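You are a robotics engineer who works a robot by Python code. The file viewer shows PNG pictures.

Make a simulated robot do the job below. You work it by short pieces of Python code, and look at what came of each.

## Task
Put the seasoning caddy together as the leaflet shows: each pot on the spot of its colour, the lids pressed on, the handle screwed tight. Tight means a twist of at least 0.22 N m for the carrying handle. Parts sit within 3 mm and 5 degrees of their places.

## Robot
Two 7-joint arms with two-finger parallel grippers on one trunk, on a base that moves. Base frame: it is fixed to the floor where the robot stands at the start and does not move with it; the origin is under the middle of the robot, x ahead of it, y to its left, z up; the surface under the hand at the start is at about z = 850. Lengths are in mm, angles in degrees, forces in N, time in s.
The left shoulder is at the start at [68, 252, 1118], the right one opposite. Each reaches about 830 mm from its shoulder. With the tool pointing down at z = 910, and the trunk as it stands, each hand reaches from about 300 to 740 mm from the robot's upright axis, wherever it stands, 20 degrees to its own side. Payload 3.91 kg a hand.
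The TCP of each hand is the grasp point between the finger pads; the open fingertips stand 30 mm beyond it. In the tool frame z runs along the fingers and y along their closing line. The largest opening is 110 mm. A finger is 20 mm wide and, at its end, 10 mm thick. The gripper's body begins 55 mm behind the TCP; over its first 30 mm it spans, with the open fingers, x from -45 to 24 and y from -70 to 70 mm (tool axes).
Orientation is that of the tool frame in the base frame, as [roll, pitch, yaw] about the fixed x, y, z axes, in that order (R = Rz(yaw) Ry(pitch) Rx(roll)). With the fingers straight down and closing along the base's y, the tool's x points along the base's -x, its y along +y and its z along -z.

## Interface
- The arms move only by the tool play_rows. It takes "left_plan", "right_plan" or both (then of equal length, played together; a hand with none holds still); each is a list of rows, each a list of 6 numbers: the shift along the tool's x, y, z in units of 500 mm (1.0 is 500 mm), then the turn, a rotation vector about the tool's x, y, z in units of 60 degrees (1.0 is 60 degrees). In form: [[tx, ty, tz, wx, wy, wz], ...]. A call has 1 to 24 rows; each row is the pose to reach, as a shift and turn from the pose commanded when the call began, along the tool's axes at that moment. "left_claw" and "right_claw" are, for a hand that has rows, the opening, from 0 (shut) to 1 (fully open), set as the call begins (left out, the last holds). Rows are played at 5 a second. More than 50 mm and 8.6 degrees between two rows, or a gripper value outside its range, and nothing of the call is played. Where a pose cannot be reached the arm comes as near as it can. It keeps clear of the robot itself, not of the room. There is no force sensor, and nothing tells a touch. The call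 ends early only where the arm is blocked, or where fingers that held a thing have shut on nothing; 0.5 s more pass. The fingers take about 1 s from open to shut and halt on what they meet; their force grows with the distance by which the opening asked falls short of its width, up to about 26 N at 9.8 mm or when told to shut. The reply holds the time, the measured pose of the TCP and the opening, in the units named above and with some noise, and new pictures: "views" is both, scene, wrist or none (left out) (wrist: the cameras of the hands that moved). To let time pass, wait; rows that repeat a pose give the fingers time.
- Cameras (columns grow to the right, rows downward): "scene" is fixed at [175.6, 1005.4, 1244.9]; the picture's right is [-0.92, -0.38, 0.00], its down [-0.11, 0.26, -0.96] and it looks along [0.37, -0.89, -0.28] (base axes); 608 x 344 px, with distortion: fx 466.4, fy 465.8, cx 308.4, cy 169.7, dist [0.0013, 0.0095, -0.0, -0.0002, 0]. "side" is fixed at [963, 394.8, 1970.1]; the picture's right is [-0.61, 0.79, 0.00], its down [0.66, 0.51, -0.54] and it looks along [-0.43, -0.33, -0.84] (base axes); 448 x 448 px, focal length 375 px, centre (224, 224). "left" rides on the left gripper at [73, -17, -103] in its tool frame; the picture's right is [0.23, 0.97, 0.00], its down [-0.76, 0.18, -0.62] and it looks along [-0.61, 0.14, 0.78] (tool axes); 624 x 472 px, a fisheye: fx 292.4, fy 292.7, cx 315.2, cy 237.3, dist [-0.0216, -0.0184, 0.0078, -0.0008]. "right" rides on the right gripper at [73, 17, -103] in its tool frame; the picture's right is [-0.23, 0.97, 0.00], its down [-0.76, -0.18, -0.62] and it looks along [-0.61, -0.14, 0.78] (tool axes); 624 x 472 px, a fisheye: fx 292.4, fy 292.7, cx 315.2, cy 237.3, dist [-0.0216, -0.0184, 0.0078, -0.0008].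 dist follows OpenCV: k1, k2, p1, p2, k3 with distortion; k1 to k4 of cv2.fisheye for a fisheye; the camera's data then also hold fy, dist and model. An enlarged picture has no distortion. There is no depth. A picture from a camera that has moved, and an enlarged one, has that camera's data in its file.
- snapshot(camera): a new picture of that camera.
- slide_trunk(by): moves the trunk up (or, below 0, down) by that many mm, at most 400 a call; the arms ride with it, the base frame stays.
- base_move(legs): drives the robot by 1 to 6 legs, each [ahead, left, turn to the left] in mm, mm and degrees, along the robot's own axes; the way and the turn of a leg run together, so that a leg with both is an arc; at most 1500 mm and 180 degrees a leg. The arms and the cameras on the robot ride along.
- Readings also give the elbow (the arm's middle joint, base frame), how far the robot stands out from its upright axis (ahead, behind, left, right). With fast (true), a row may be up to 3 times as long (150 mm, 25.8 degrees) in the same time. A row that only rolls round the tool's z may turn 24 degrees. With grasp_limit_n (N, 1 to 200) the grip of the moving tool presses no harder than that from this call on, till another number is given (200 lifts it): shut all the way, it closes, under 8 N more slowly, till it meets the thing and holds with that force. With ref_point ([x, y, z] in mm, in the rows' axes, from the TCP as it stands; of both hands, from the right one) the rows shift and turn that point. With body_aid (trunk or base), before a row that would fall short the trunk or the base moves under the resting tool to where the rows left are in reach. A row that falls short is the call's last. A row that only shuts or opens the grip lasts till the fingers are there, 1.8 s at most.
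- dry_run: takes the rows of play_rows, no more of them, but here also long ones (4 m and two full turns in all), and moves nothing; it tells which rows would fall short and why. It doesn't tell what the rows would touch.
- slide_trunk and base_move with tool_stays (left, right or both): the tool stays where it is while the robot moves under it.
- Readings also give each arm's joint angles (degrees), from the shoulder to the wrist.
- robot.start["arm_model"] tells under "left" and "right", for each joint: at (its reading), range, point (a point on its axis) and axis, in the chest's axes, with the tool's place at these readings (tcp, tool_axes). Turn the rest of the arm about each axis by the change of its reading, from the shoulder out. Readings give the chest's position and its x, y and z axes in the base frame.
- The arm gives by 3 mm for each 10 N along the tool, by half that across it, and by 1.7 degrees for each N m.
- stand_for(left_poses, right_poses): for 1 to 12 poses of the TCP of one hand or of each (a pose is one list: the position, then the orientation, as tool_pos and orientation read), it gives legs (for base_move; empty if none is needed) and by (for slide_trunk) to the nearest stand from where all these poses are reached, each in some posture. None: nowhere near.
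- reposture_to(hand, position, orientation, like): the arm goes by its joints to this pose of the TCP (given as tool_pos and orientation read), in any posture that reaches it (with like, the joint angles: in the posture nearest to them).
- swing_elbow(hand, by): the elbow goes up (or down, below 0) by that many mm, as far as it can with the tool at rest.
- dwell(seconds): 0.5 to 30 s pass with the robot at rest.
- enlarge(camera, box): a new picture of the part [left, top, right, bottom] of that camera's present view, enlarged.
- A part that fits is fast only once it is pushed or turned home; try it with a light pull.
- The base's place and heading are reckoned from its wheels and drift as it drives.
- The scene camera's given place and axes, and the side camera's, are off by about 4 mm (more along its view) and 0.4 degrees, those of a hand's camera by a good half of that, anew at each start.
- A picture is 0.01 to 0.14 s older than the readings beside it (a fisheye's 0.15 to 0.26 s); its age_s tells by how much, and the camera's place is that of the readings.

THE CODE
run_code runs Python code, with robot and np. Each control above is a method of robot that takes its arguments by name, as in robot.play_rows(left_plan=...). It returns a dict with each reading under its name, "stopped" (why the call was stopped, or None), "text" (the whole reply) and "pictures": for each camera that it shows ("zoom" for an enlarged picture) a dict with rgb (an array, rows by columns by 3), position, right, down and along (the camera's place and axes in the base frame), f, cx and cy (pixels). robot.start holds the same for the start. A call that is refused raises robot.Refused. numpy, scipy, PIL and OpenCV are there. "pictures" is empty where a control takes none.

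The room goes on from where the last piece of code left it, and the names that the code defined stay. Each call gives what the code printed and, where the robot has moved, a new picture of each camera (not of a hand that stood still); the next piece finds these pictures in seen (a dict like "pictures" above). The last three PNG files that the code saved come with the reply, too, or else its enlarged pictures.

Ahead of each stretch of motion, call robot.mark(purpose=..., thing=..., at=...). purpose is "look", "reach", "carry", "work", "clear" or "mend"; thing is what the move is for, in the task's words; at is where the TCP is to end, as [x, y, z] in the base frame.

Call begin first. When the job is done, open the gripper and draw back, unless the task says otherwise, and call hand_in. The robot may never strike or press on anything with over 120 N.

Request:
begin()

```text
The code runs in /workdir/runs/start0.
clock: 0.0
left_tool_pos: [431.5, 167.3, 1164.6]
left_orientation: [180.0, 0.0, -180.0]
left_width: 109.7
left_joint angles: [135.9, 36.0, -69.6, 103.9, 113.1, -115.2, 75.8]
left_elbow: [335.8, 427.6, 1215.5]
right_tool_pos: [396.9, -172.5, 1149.7]
right_orientation: [179.9, 0.0, 179.9]
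right_width: 110.2
right_joint angles: [133.2, 38.9, -66.3, 112.9, -64.6, 114.5, -97.9]
right_elbow: [333.0, -440.6, 1199.7]
trunk travel left (down, up): [-382.0, 133.0]
robot x, y, heading: [-1.0, -7.4, -0.1]
stands out: [476.0, 297.0, 498.0, 513.0]
chest position: [48.9, -0.9, 1127.1]
chest axes: [[0.8795, 0.0, -0.476], [0.0, 1.0, 0.0], [0.476, 0.0, 0.8795]]
at 0 s; pictures: scene, right, left, side
```

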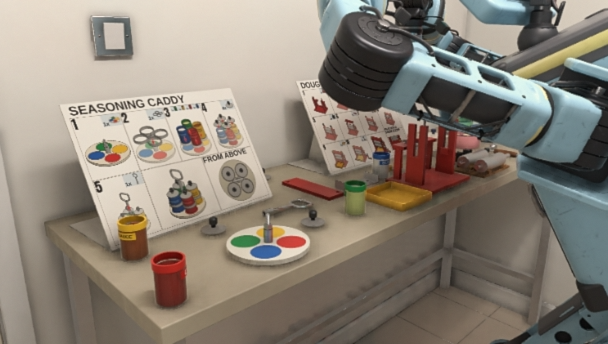

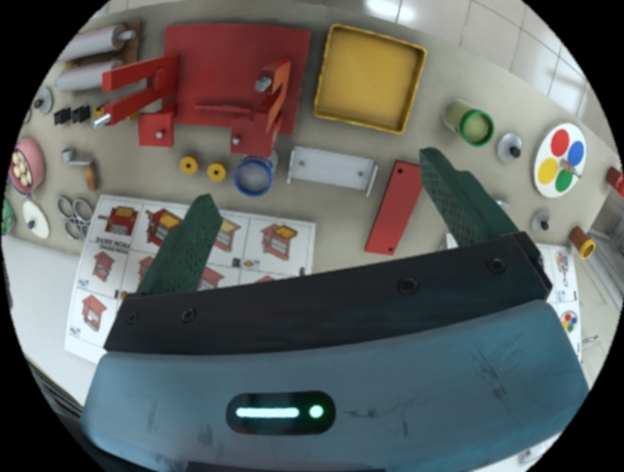

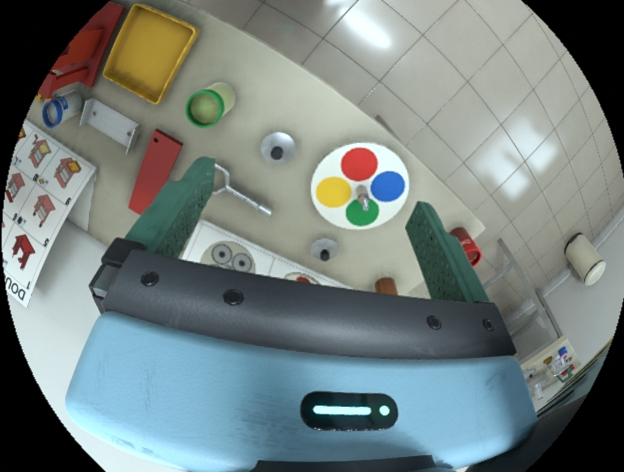

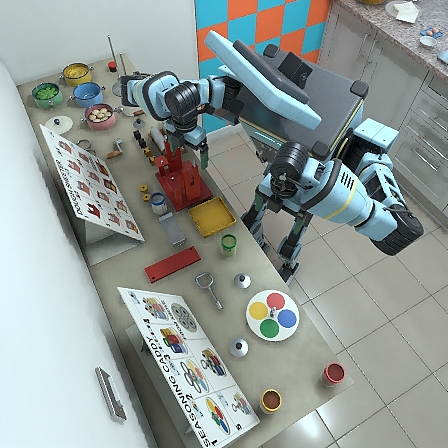

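```python
from PIL import Image
def save(p,name,scale=1):
    im=Image.fromarray(np.asarray(p['rgb']).astype('uint8'))
    if scale!=1: im=im.resize((int(im.width*scale),int(im.height*scale)),Image.LANCZOS)
    im.save(name)
r=robot.enlarge(camera='scene',box=[55,80,275,255]); print(r['text']); z1=r['pictures']['zoom']; print(z1['rgb'].shape,{k:v for k,v in z1.items() if k!='rgb'})
save(z1,'a.png',2)
r=robot.enlarge(camera='scene',box=[65,100,175,185]); z2=r['pictures']['zoom'];save(z2,'b.png',2)
r=robot.enlarge(camera='scene',box=[155,90,265,175]); z3=r['pictures']['zoom'];save(z3,'c.png',2)
print(robot.start.keys()); print(robot.start['arm_model'])
```

```text
1.97 times; it has an f, cx and cy of its own
(346, 608, 3) {'position': array([ 175.6, 1005.4, 1244.9]), 'right': array([-0.9246, -0.381 ,  0.    ]), 'down': array([-0.1068,  0.2591, -0.9599]), 'along': array([ 0.3657, -0.8875, -0.2802]), 'f': 919.8, 'cx': 586.3, 'cy': 177.0, 'age_s': 0.083}
dict_keys(['stopped', 'text', 'clock', 'left_tool_pos', 'left_orientation', 'left_width', 'left_joint angles', 'left_elbow', 'right_tool_pos', 'right_orientation', 'right_width', 'right_joint angles', 'right_elbow', 'trunk travel left (down, up)', 'robot x, y, heading', 'stands out', 'chest position', 'chest axes', 'pictures', 'arm_model'])
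{'left': {'at': [135.91, 36.01, -69.58, 103.86, 113.13, -115.17, 75.78], 'range': [[-66.0, 170.0], [-23.0, 147.0], [-147.0, 147.0], [2.0, 144.0], [-164.0, 164.0], [-115.0, 115.0], [-172.0, 172.0]], 'point': [[20.0, 182.0, 0.0], [20.0, 252.0, 0.0], [76.2, 310.7, 58.0], [211.3, 424.9, 212.5], [228.1, 350.4, 281.3], [226.9, 167.2, 381.7], [253.1, 167.2, 333.3]], 'axis': [[0.0, -1.0, 0.0], [-0.7182, 0.0, 0.6958], [-0.5629, -0.5879, -0.581], [0.8158, -0.2822, -0.5048], [0.0058, 0.8769, -0.4807], [-0.8522, -0.2471, -0.4611], [-0.4759, 0.0003, 0.8795]], 'slides': [False, False, False, False, False, False, False], 'tcp': [317.3, 167.2, 214.6], 'tool_axes': [[-0.8795, -0.0015, -0.4759], [-0.0012, 1.0, -0.001], [0.4759, -0.0003, -0.8795]]}, 'right': {'at': [133.16, 38.91, -66.35, 112.86, -64.64, 114.54, -97.91], 'range': [[-66.0, 170.0], [-23.0, 147.0], [-147.0, 147.0], [2.0, 144.0], [-164.0, 164.0], [-115.0, 115.0], [-172.0, 172.0]], 'point': [[20.0, -182.0, 0.0], [20.0, -252.0, 0.0], [76.7, -314.7, 53.1], [213.3, -439.6, 197.7], [222.1, -360.2, 262.3], [204.1, -172.0, 351.2], [230.3, -172.0, 302.8]], 'axis': [[0.0, -1.0, 0.0], [0.684, 0.0, -0.7295], [0.5677, -0.6281, 0.5322], [-0.8103, -0.3122, 0.4959], [-0.0866, 0.9008, 0.4256], [-0.8707, 0.1391, -0.4717], [0.4763, 0.0002, -0.8793]], 'slides': [False, False, False, False, False, False, False], 'tcp': [294.6, -172.0, 184.1], 'tool_axes': [[-0.8793, 0.0015, -0.4763], [0.0012, 1.0, 0.0009], [0.4763, 0.0002, -0.8793]]}}
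at 0 s; pictures: a.png, b.png, c.png
```

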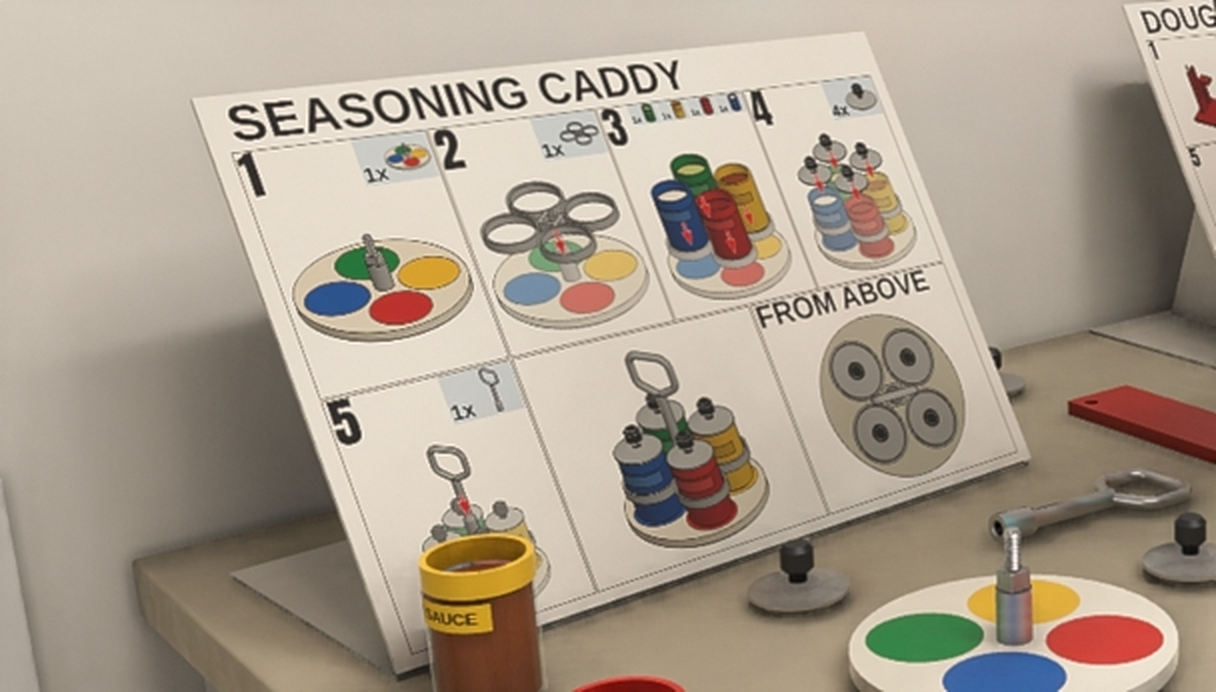

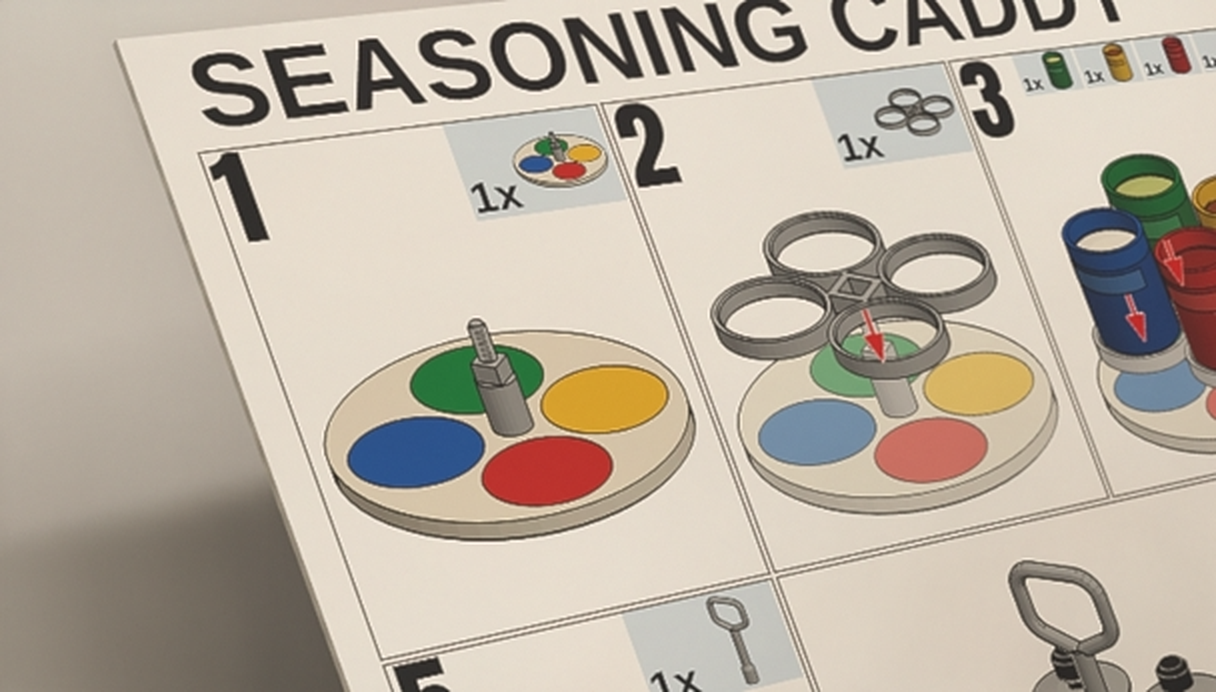

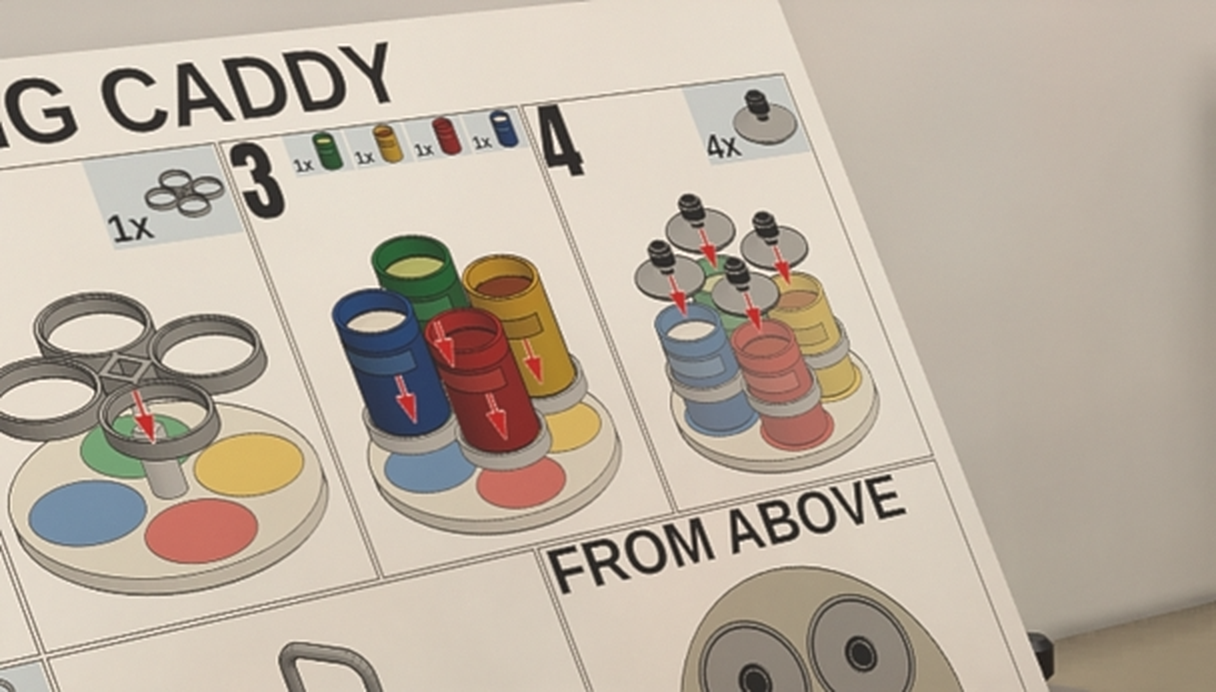

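```python
def zoom(cam,box,name,s=2):
    r=robot.enlarge(camera=cam,box=box); z=r['pictures']['zoom']; save(z,name,s); print(name,r['text'],z['rgb'].shape); return z
za=zoom('scene',[90,150,260,250],'a.png')
zb=zoom('side',[20,30,220,230],'b.png')
zc=zoom('side',[140,200,360,420],'c.png')
```

```text
a.png 3.45 times; it has an f, cx and cy of its own (346, 608, 3)
b.png 2.24 times; it has an f, cx and cy of its own (448, 448, 3)
c.png 2.04 times; it has an f, cx and cy of its own (448, 448, 3)
at 0 s; pictures: a.png, b.png, c.png
```

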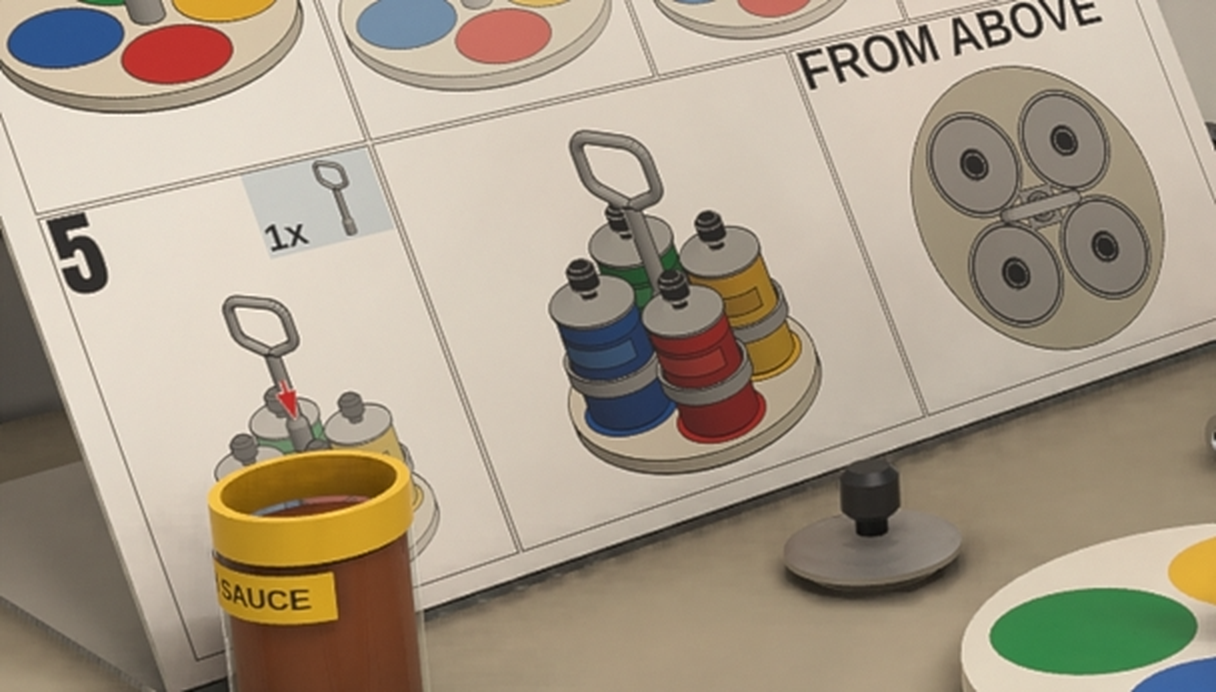

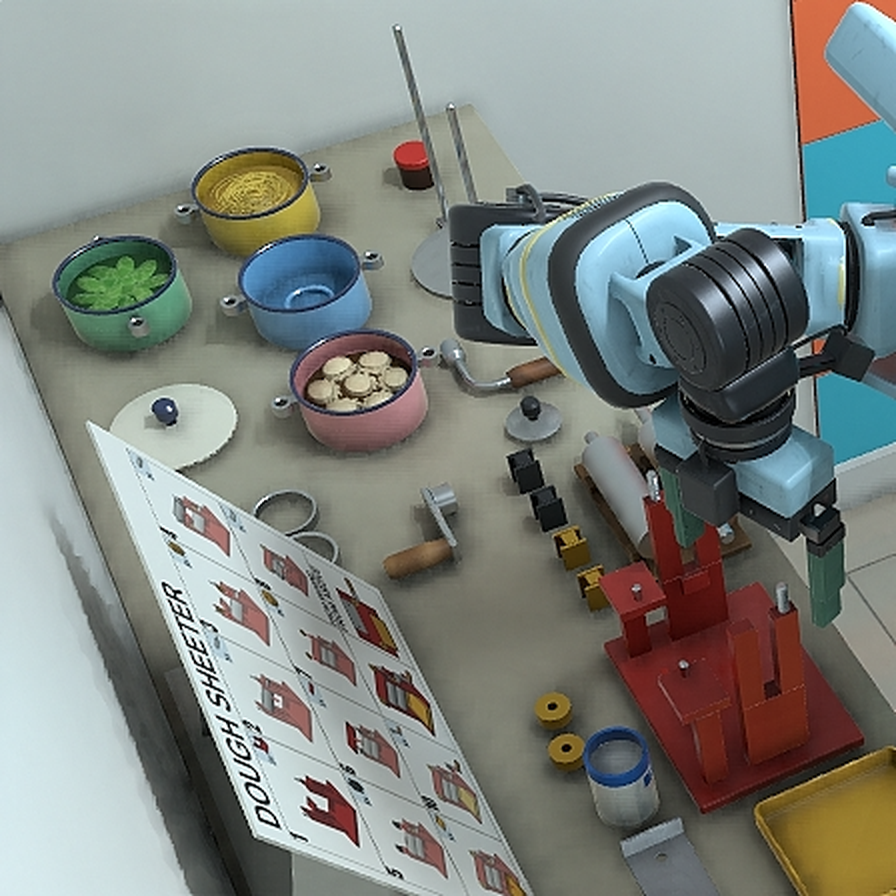

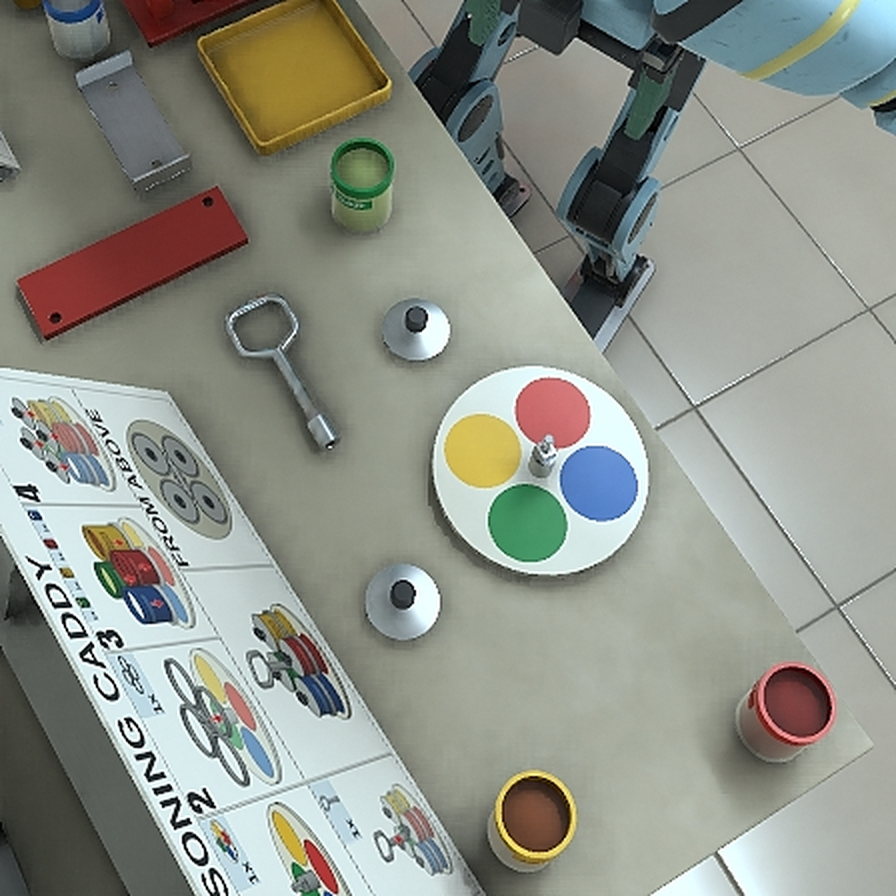

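```python
za=zoom('right',[0,60,200,260],'a.png')
zb=zoom('right',[380,120,600,300],'b.png')
zc=zoom('scene',[230,140,400,240],'c.png')
for k,v in robot.start['pictures'].items(): print(k,{a:b for a,b in v.items() if a!='rgb'})
```

```text
a.png 0.50 times; it has an f, cx and cy of its own (624, 624, 3)
b.png 1.35 times; it has an f, cx and cy of its own (624, 624, 3)
c.png 3.45 times; it has an f, cx and cy of its own (346, 608, 3)
scene {'position': array([ 175.6, 1005.4, 1244.9]), 'right': array([-0.9246, -0.381 ,  0.    ]), 'down': array([-0.1068,  0.2591, -0.9599]), 'along': array([ 0.3657, -0.8875, -0.2802]), 'f': 466.4, 'cx': 308.4, 'cy': 169.7, 'fy': 465.8, 'dist': array([ 0.0013,  0.0095, -0.    , -0.0002,  0.    ]), 'model': 'radial', 'age_s': 0.083}
right {'position': array([ 322.9, -153.5, 1251.8]), 'right': array([2.293e-01, 9.733e-01, 5.000e-04]), 'down': array([ 0.761 , -0.1796,  0.6234]), 'along': array([ 0.6068, -0.1425, -0.7819]), 'f': 292.4, 'cx': 315.2, 'cy': 237.3, 'fy': 292.7, 'dist': array([-0.0216, -0.0184,  0.0078, -0.0008]), 'model': 'fisheye', 'age_s': 0.239}
left {'position': array([ 357.5,  149. , 1268.7]), 'right': array([-2.297e-01,  9.733e-01, -3.000e-04]), 'down': array([0.7597, 0.1794, 0.6251]), 'along': array([ 0.6085,  0.1434, -0.7805]), 'f': 292.4, 'cx': 315.2, 'cy': 237.3, 'fy': 292.7, 'dist': array([-0.0216, -0.0184,  0.0078, -0.0008]), 'model': 'fisheye', 'age_s': 0.212}
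side {'position': array([ 963. ,  394.8, 1970.1]), 'right': array([-0.6113,  0.7914,  0.    ]), 'down': array([ 0.664 ,  0.5129, -0.5442]), 'along': array([-0.4306, -0.3327, -0.839 ]), 'f': 374.9, 'cx': 224.0, 'cy': 224.0, 'age_s': 0.091}
at 0 s; pictures: a.png, b.png, c.png
```

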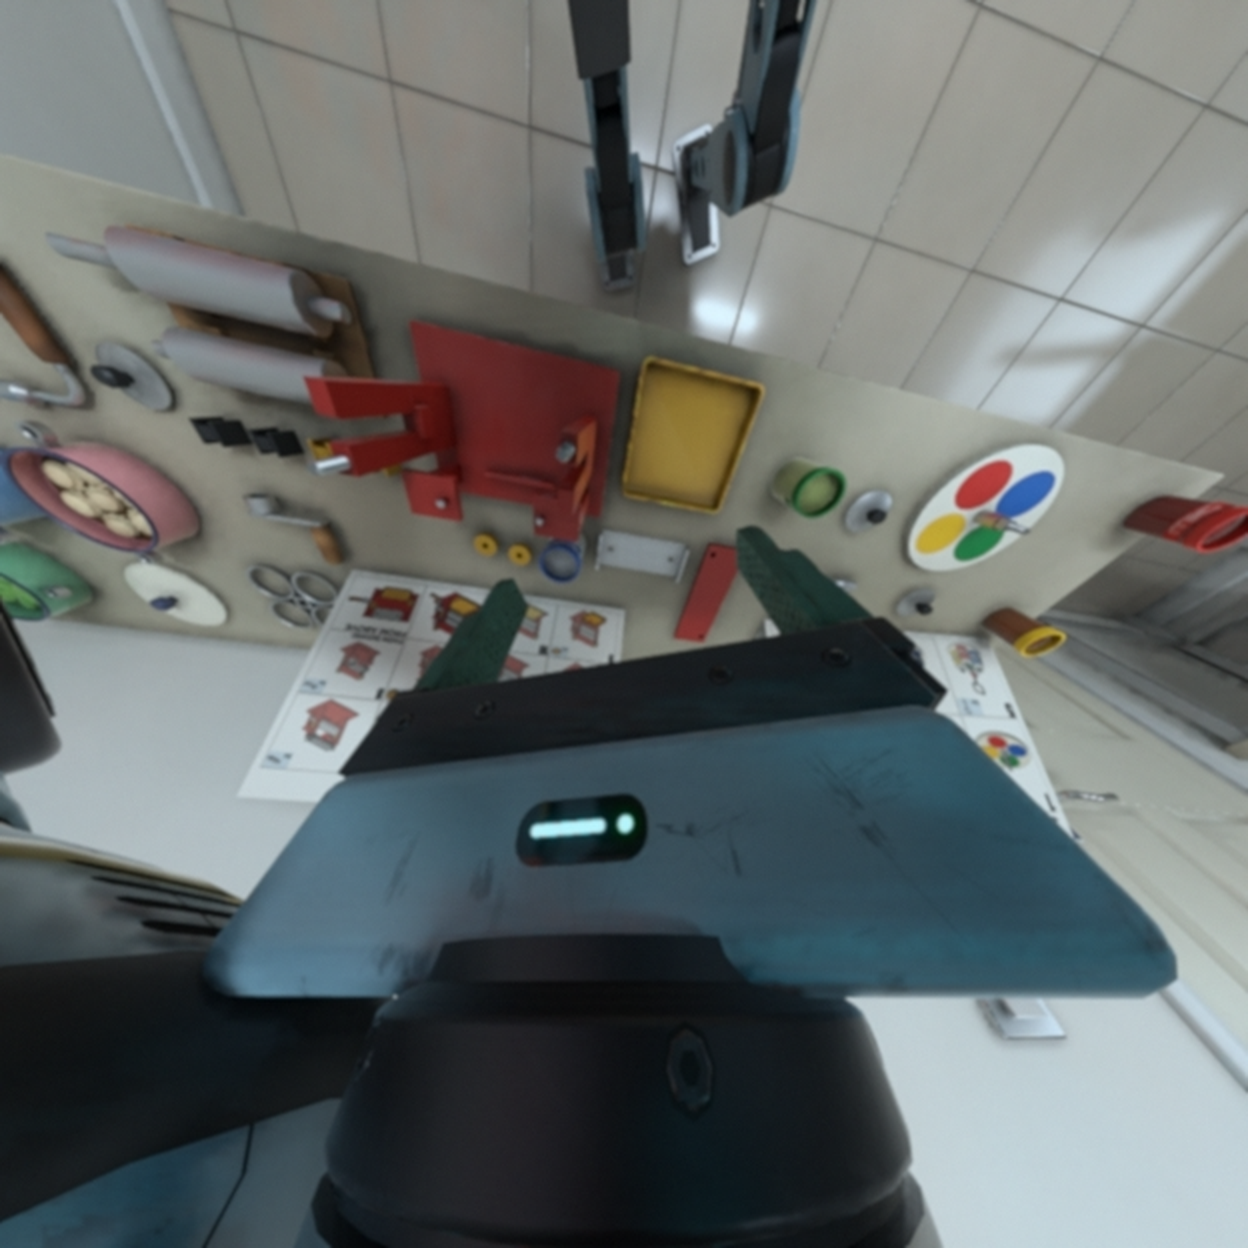

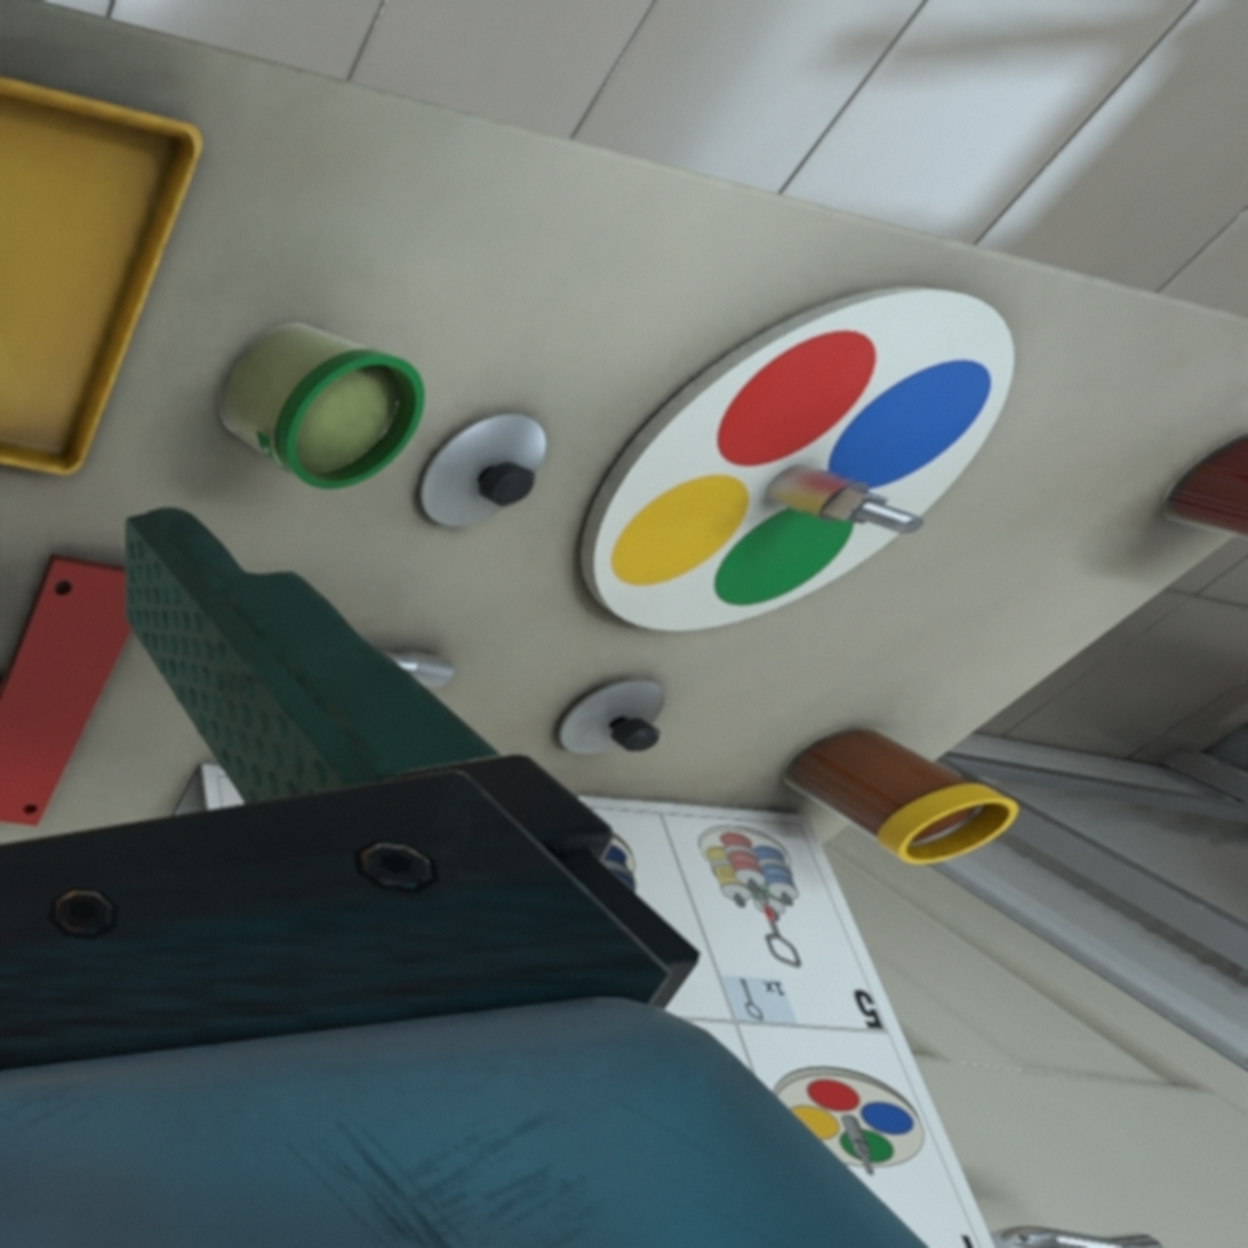

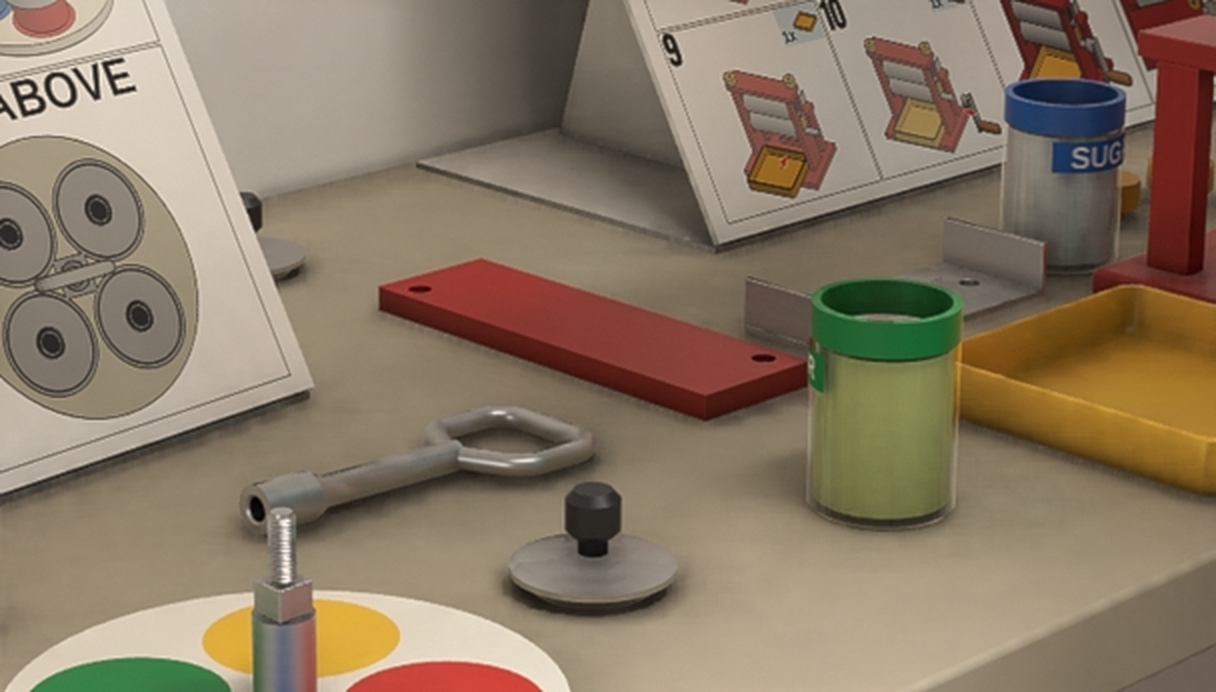

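```python
import cv2
from scipy.spatial.transform import Rotation as Rot
from scipy.optimize import least_squares
from PIL import ImageDraw
def camR(p): 
    M=np.array([p['right'],p['down'],p['along']],float)
    U,S,Vt=np.linalg.svd(M); return U@Vt
def proj(p,P):
    P=np.atleast_2d(np.asarray(P,float)); Q=(P-np.asarray(p['position']))@camR(p).T
    f=p['f']; fy=p.get('fy',f); m=p.get('model')
    if m=='fisheye':
        r=np.hypot(Q[:,0],Q[:,1]); th=np.arctan2(r,Q[:,2]); k=p['dist']
        td=th*(1+k[0]*th**2+k[1]*th**4+k[2]*th**6+k[3]*th**8); s=td/np.maximum(r,1e-9)
        x=Q[:,0]*s;y=Q[:,1]*s
    else:
        x=Q[:,0]/Q[:,2];y=Q[:,1]/Q[:,2]
        if m=='radial':
            k1,k2,p1,p2,k3=p['dist']; r2=x*x+y*y; d=1+k1*r2+k2*r2**2+k3*r2**3
            x,y=x*d+2*p1*x*y+p2*(r2+2*x*x), y*d+p1*(r2+2*y*y)+2*p2*x*y
    return np.c_[f*x+p['cx'],fy*y+p['cy']]
def ray(p,uv):
    uv=np.atleast_2d(np.asarray(uv,float)); f=p['f']; fy=p.get('fy',f); m=p.get('model')
    x=(uv[:,0]-p['cx'])/f; y=(uv[:,1]-p['cy'])/fy
    if m=='fisheye':
        td=np.hypot(x,y); th=td.copy(); k=p['dist']
        for i in range(20): th=td/(1+k[0]*th**2+k[1]*th**4+k[2]*th**6+k[3]*th**8)
        s=np.sin(th)/np.maximum(td,1e-9); d=np.c_[x*s,y*s,np.cos(th)]
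    else:
        if m=='radial':
            k1,k2,p1,p2,k3=p['dist']; x0,y0=x.copy(),y.copy()
            for i in range(10):
                r2=x*x+y*y; dd=1+k1*r2+k2*r2**2+k3*r2**3
                x,y=(x0-2*p1*x*y-p2*(r2+2*x*x))/dd,(y0-p1*(r2+2*y*y)-2*p2*x*y)/dd
        d=np.c_[x,y,np.ones_like(x)]; d/=np.linalg.norm(d,axis=1)[:,None]
    return d@camR(p)
def onz(p,uv,z):
    d=ray(p,uv); o=np.asarray(p['position'],float); t=(z-o[2])/d[:,2]; return (o+d*t[:,None]).squeeze()
def tri(obs):
    A=np.zeros((3,3));b=np.zeros(3)
    for p,uv in obs:
        d=ray(p,uv)[0]; M=np.eye(3)-np.outer(d,d); A+=M;b+=M@np.asarray(p['position'])
    X=np.linalg.solve(A,b)
    res=[np.linalg.norm(np.cross(X-np.asarray(p['position']),ray(p,uv)[0])) for p,uv in obs]
    return X,np.round(res,1)
def ortho(p,xr,yr,z,s=1.0,name=None,grid=50):
    # picture: up=+x, left=+y
    xs=np.arange(xr[1],xr[0],-1/s); ys=np.arange(yr[1],yr[0],-1/s)
    X,Y=np.meshgrid(xs,ys,indexing='ij'); uv=proj(p,np.c_[X.ravel(),Y.ravel(),np.full(X.size,z)])
    im=cv2.remap(np.asarray(p['rgb']).astype('uint8'),uv[:,0].reshape(X.shape).astype('f4'),uv[:,1].reshape(X.shape).astype('f4'),cv2.INTER_CUBIC)
    if name:
        I=Image.fromarray(im); D=ImageDraw.Draw(I,'RGBA')
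        if grid:
          for gx in np.arange(np.ceil(xr[0]/grid)*grid,xr[1]+1,grid):
            D.line([(0,(xr[1]-gx)*s),(I.width,(xr[1]-gx)*s)],fill=(0,255,255,70)); D.text((2,(xr[1]-gx)*s),'%d'%gx,fill=(255,0,255,255))
          for gy in np.arange(np.ceil(yr[0]/grid)*grid,yr[1]+1,grid):
            D.line([((yr[1]-gy)*s,0),((yr[1]-gy)*s,I.height)],fill=(0,255,255,70)); D.text(((yr[1]-gy)*s+2,2),'%d'%gy,fill=(255,0,255,255))
        I.save(name)
    return im
np.set_printoptions(precision=2,suppress=True,linewidth=150)
P0=robot.start['pictures']
s1=robot.enlarge(camera='side',box=[120,190,370,440])['pictures']['zoom']
s2=robot.enlarge(camera='side',box=[10,30,250,270])['pictures']['zoom']
ortho(s1,(250,850),(-200,600),850,1.6,'a.png')
ortho(s2,(250,850),(-900,-100),850,1.6,'b.png')
ortho(P0['right'],(250,850),(-800,200),850,1.3,'c.png');
```

```text
at 0 s; pictures: a.png, b.png, c.png
```

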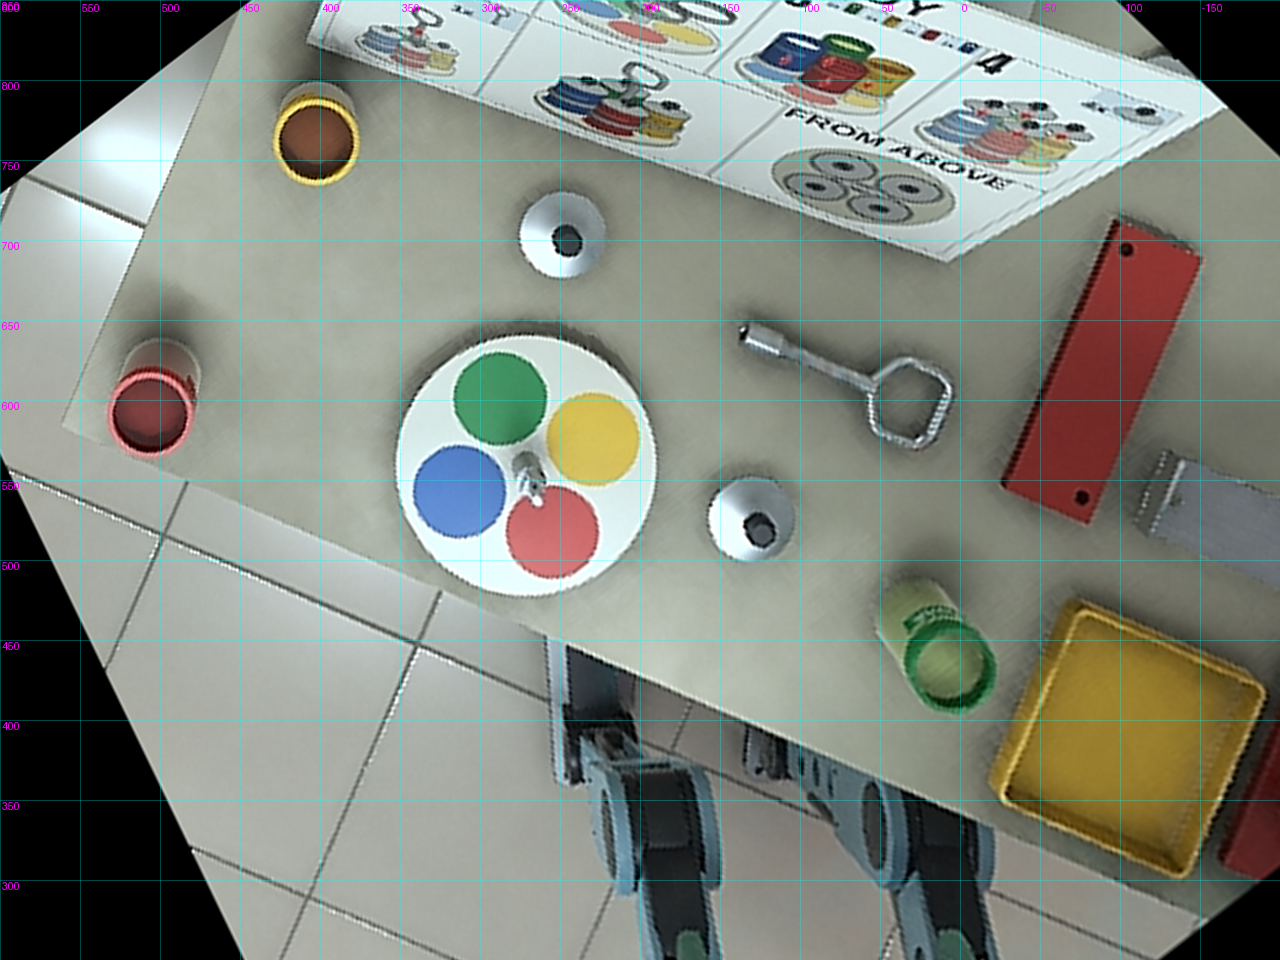

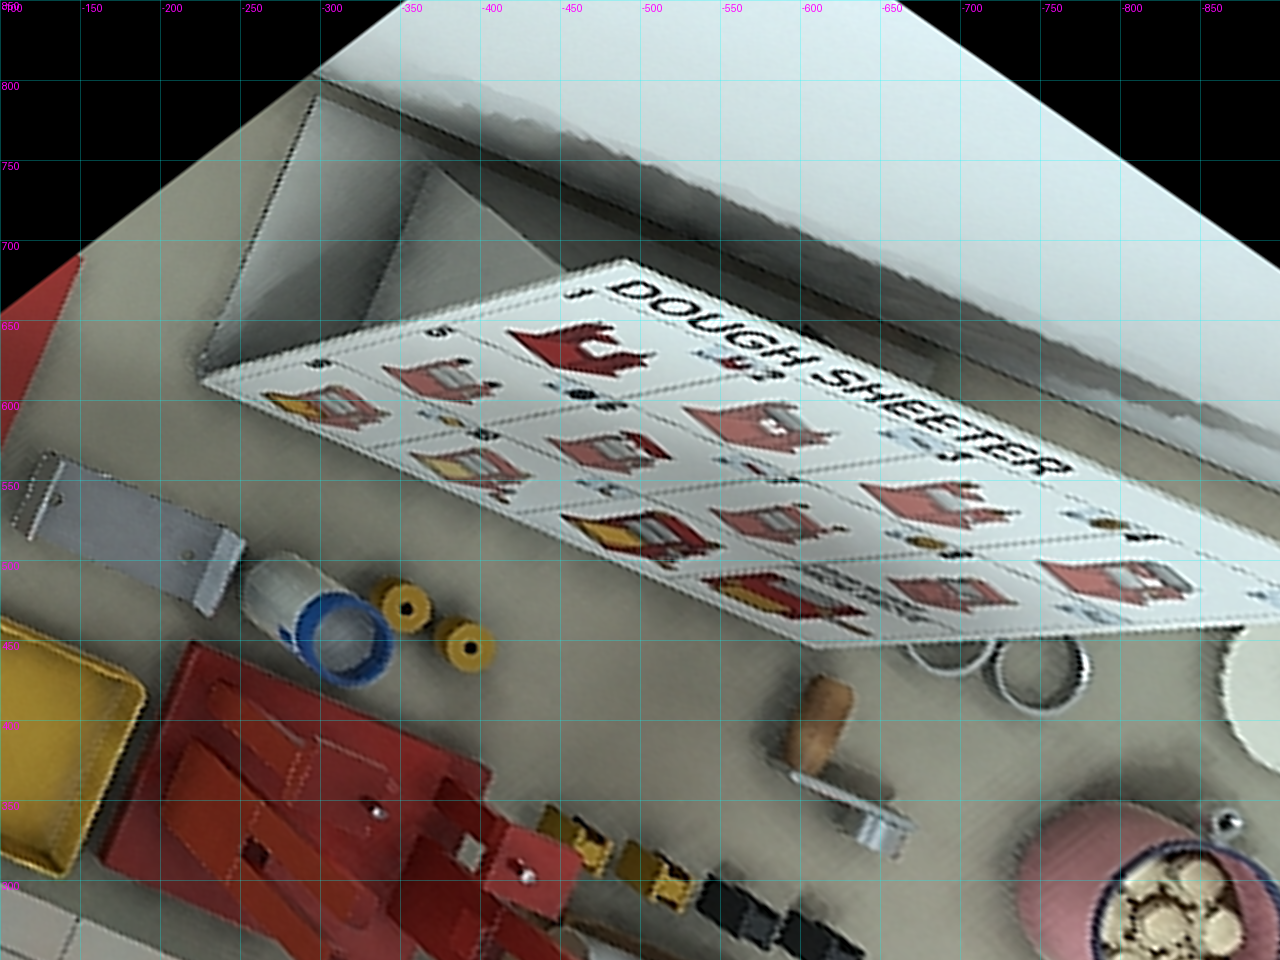

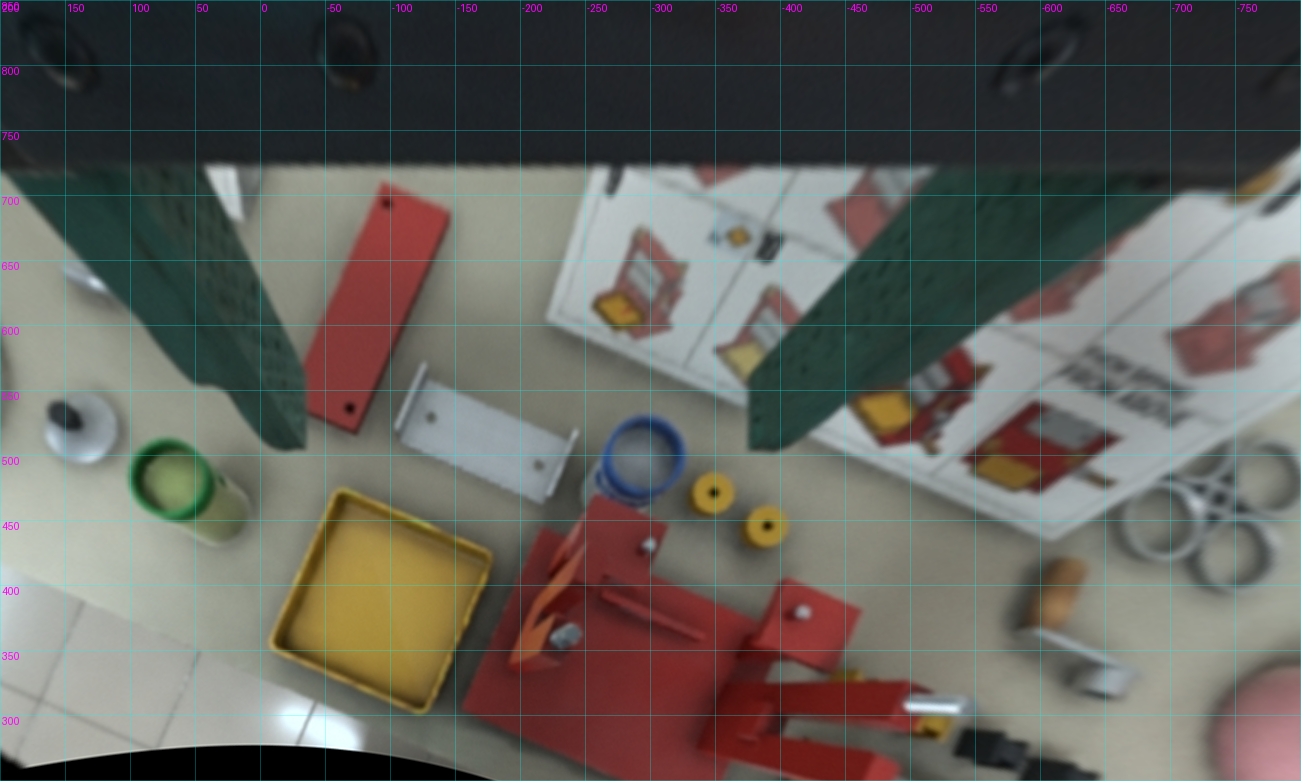

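```python
def zoomat(cam,P,half,name=None,s=2,pic=None):
    p=pic or (P0[cam] if cam in('scene','side') else robot.snapshot(camera=cam)['pictures'][cam])
    u,v=proj(p,P)[0]; H,W=p['rgb'].shape[:2]
    hx,hy=(half*608/344,half) if cam=='scene' else (half,half)
    box=[float(max(0,u-hx)),float(max(0,v-hy)),float(min(W,u+hx)),float(min(H,v+hy))]
    r=robot.enlarge(camera=cam,box=[int(round(b)) for b in box]); z=r['pictures']['zoom']
    if name: save(z,name,s); print(name,r['text'],z['rgb'].shape)
    return z
Zpost_sc=zoomat('scene',[562,272,890],29,'a.png')
Zbase_si=zoomat('side',[562,272,860],37,'b.png')
Zbase_l=zoomat('left',[562,272,860],55,'c.png')
for z in (Zpost_sc,Zbase_si,Zbase_l): print({k:v for k,v in z.items() if k!='rgb'})
```

```text
a.png 5.90 times; it has an f, cx and cy of its own (346, 608, 3)
b.png 6.05 times; it has an f, cx and cy of its own (448, 448, 3)
c.png 5.18 times; it has an f, cx and cy of its own (624, 624, 3)
{'position': array([ 175.6, 1005.4, 1244.9]), 'right': array([-0.92, -0.38,  0.  ]), 'down': array([-0.11,  0.26, -0.96]), 'along': array([ 0.37, -0.89, -0.28]), 'f': 2753.5, 'cx': 545.2, 'cy': -166.0, 'age_s': 0.083}
{'position': array([ 963. ,  394.8, 1970.1]), 'right': array([-0.61,  0.79,  0.  ]), 'down': array([ 0.66,  0.51, -0.54]), 'along': array([-0.43, -0.33, -0.84]), 'f': 2269.4, 'cx': -66.6, 'cy': -320.9, 'age_s': 0.091}
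{'position': array([ 357.5,  149. , 1268.7]), 'right': array([-0.23,  0.97, -0.  ]), 'down': array([0.76, 0.18, 0.63]), 'along': array([ 0.61,  0.14, -0.78]), 'f': 1515.3, 'cx': 49.9, 'cy': 587.4, 'age_s': 0.212}
at 0 s; pictures: a.png, b.png, c.png
```

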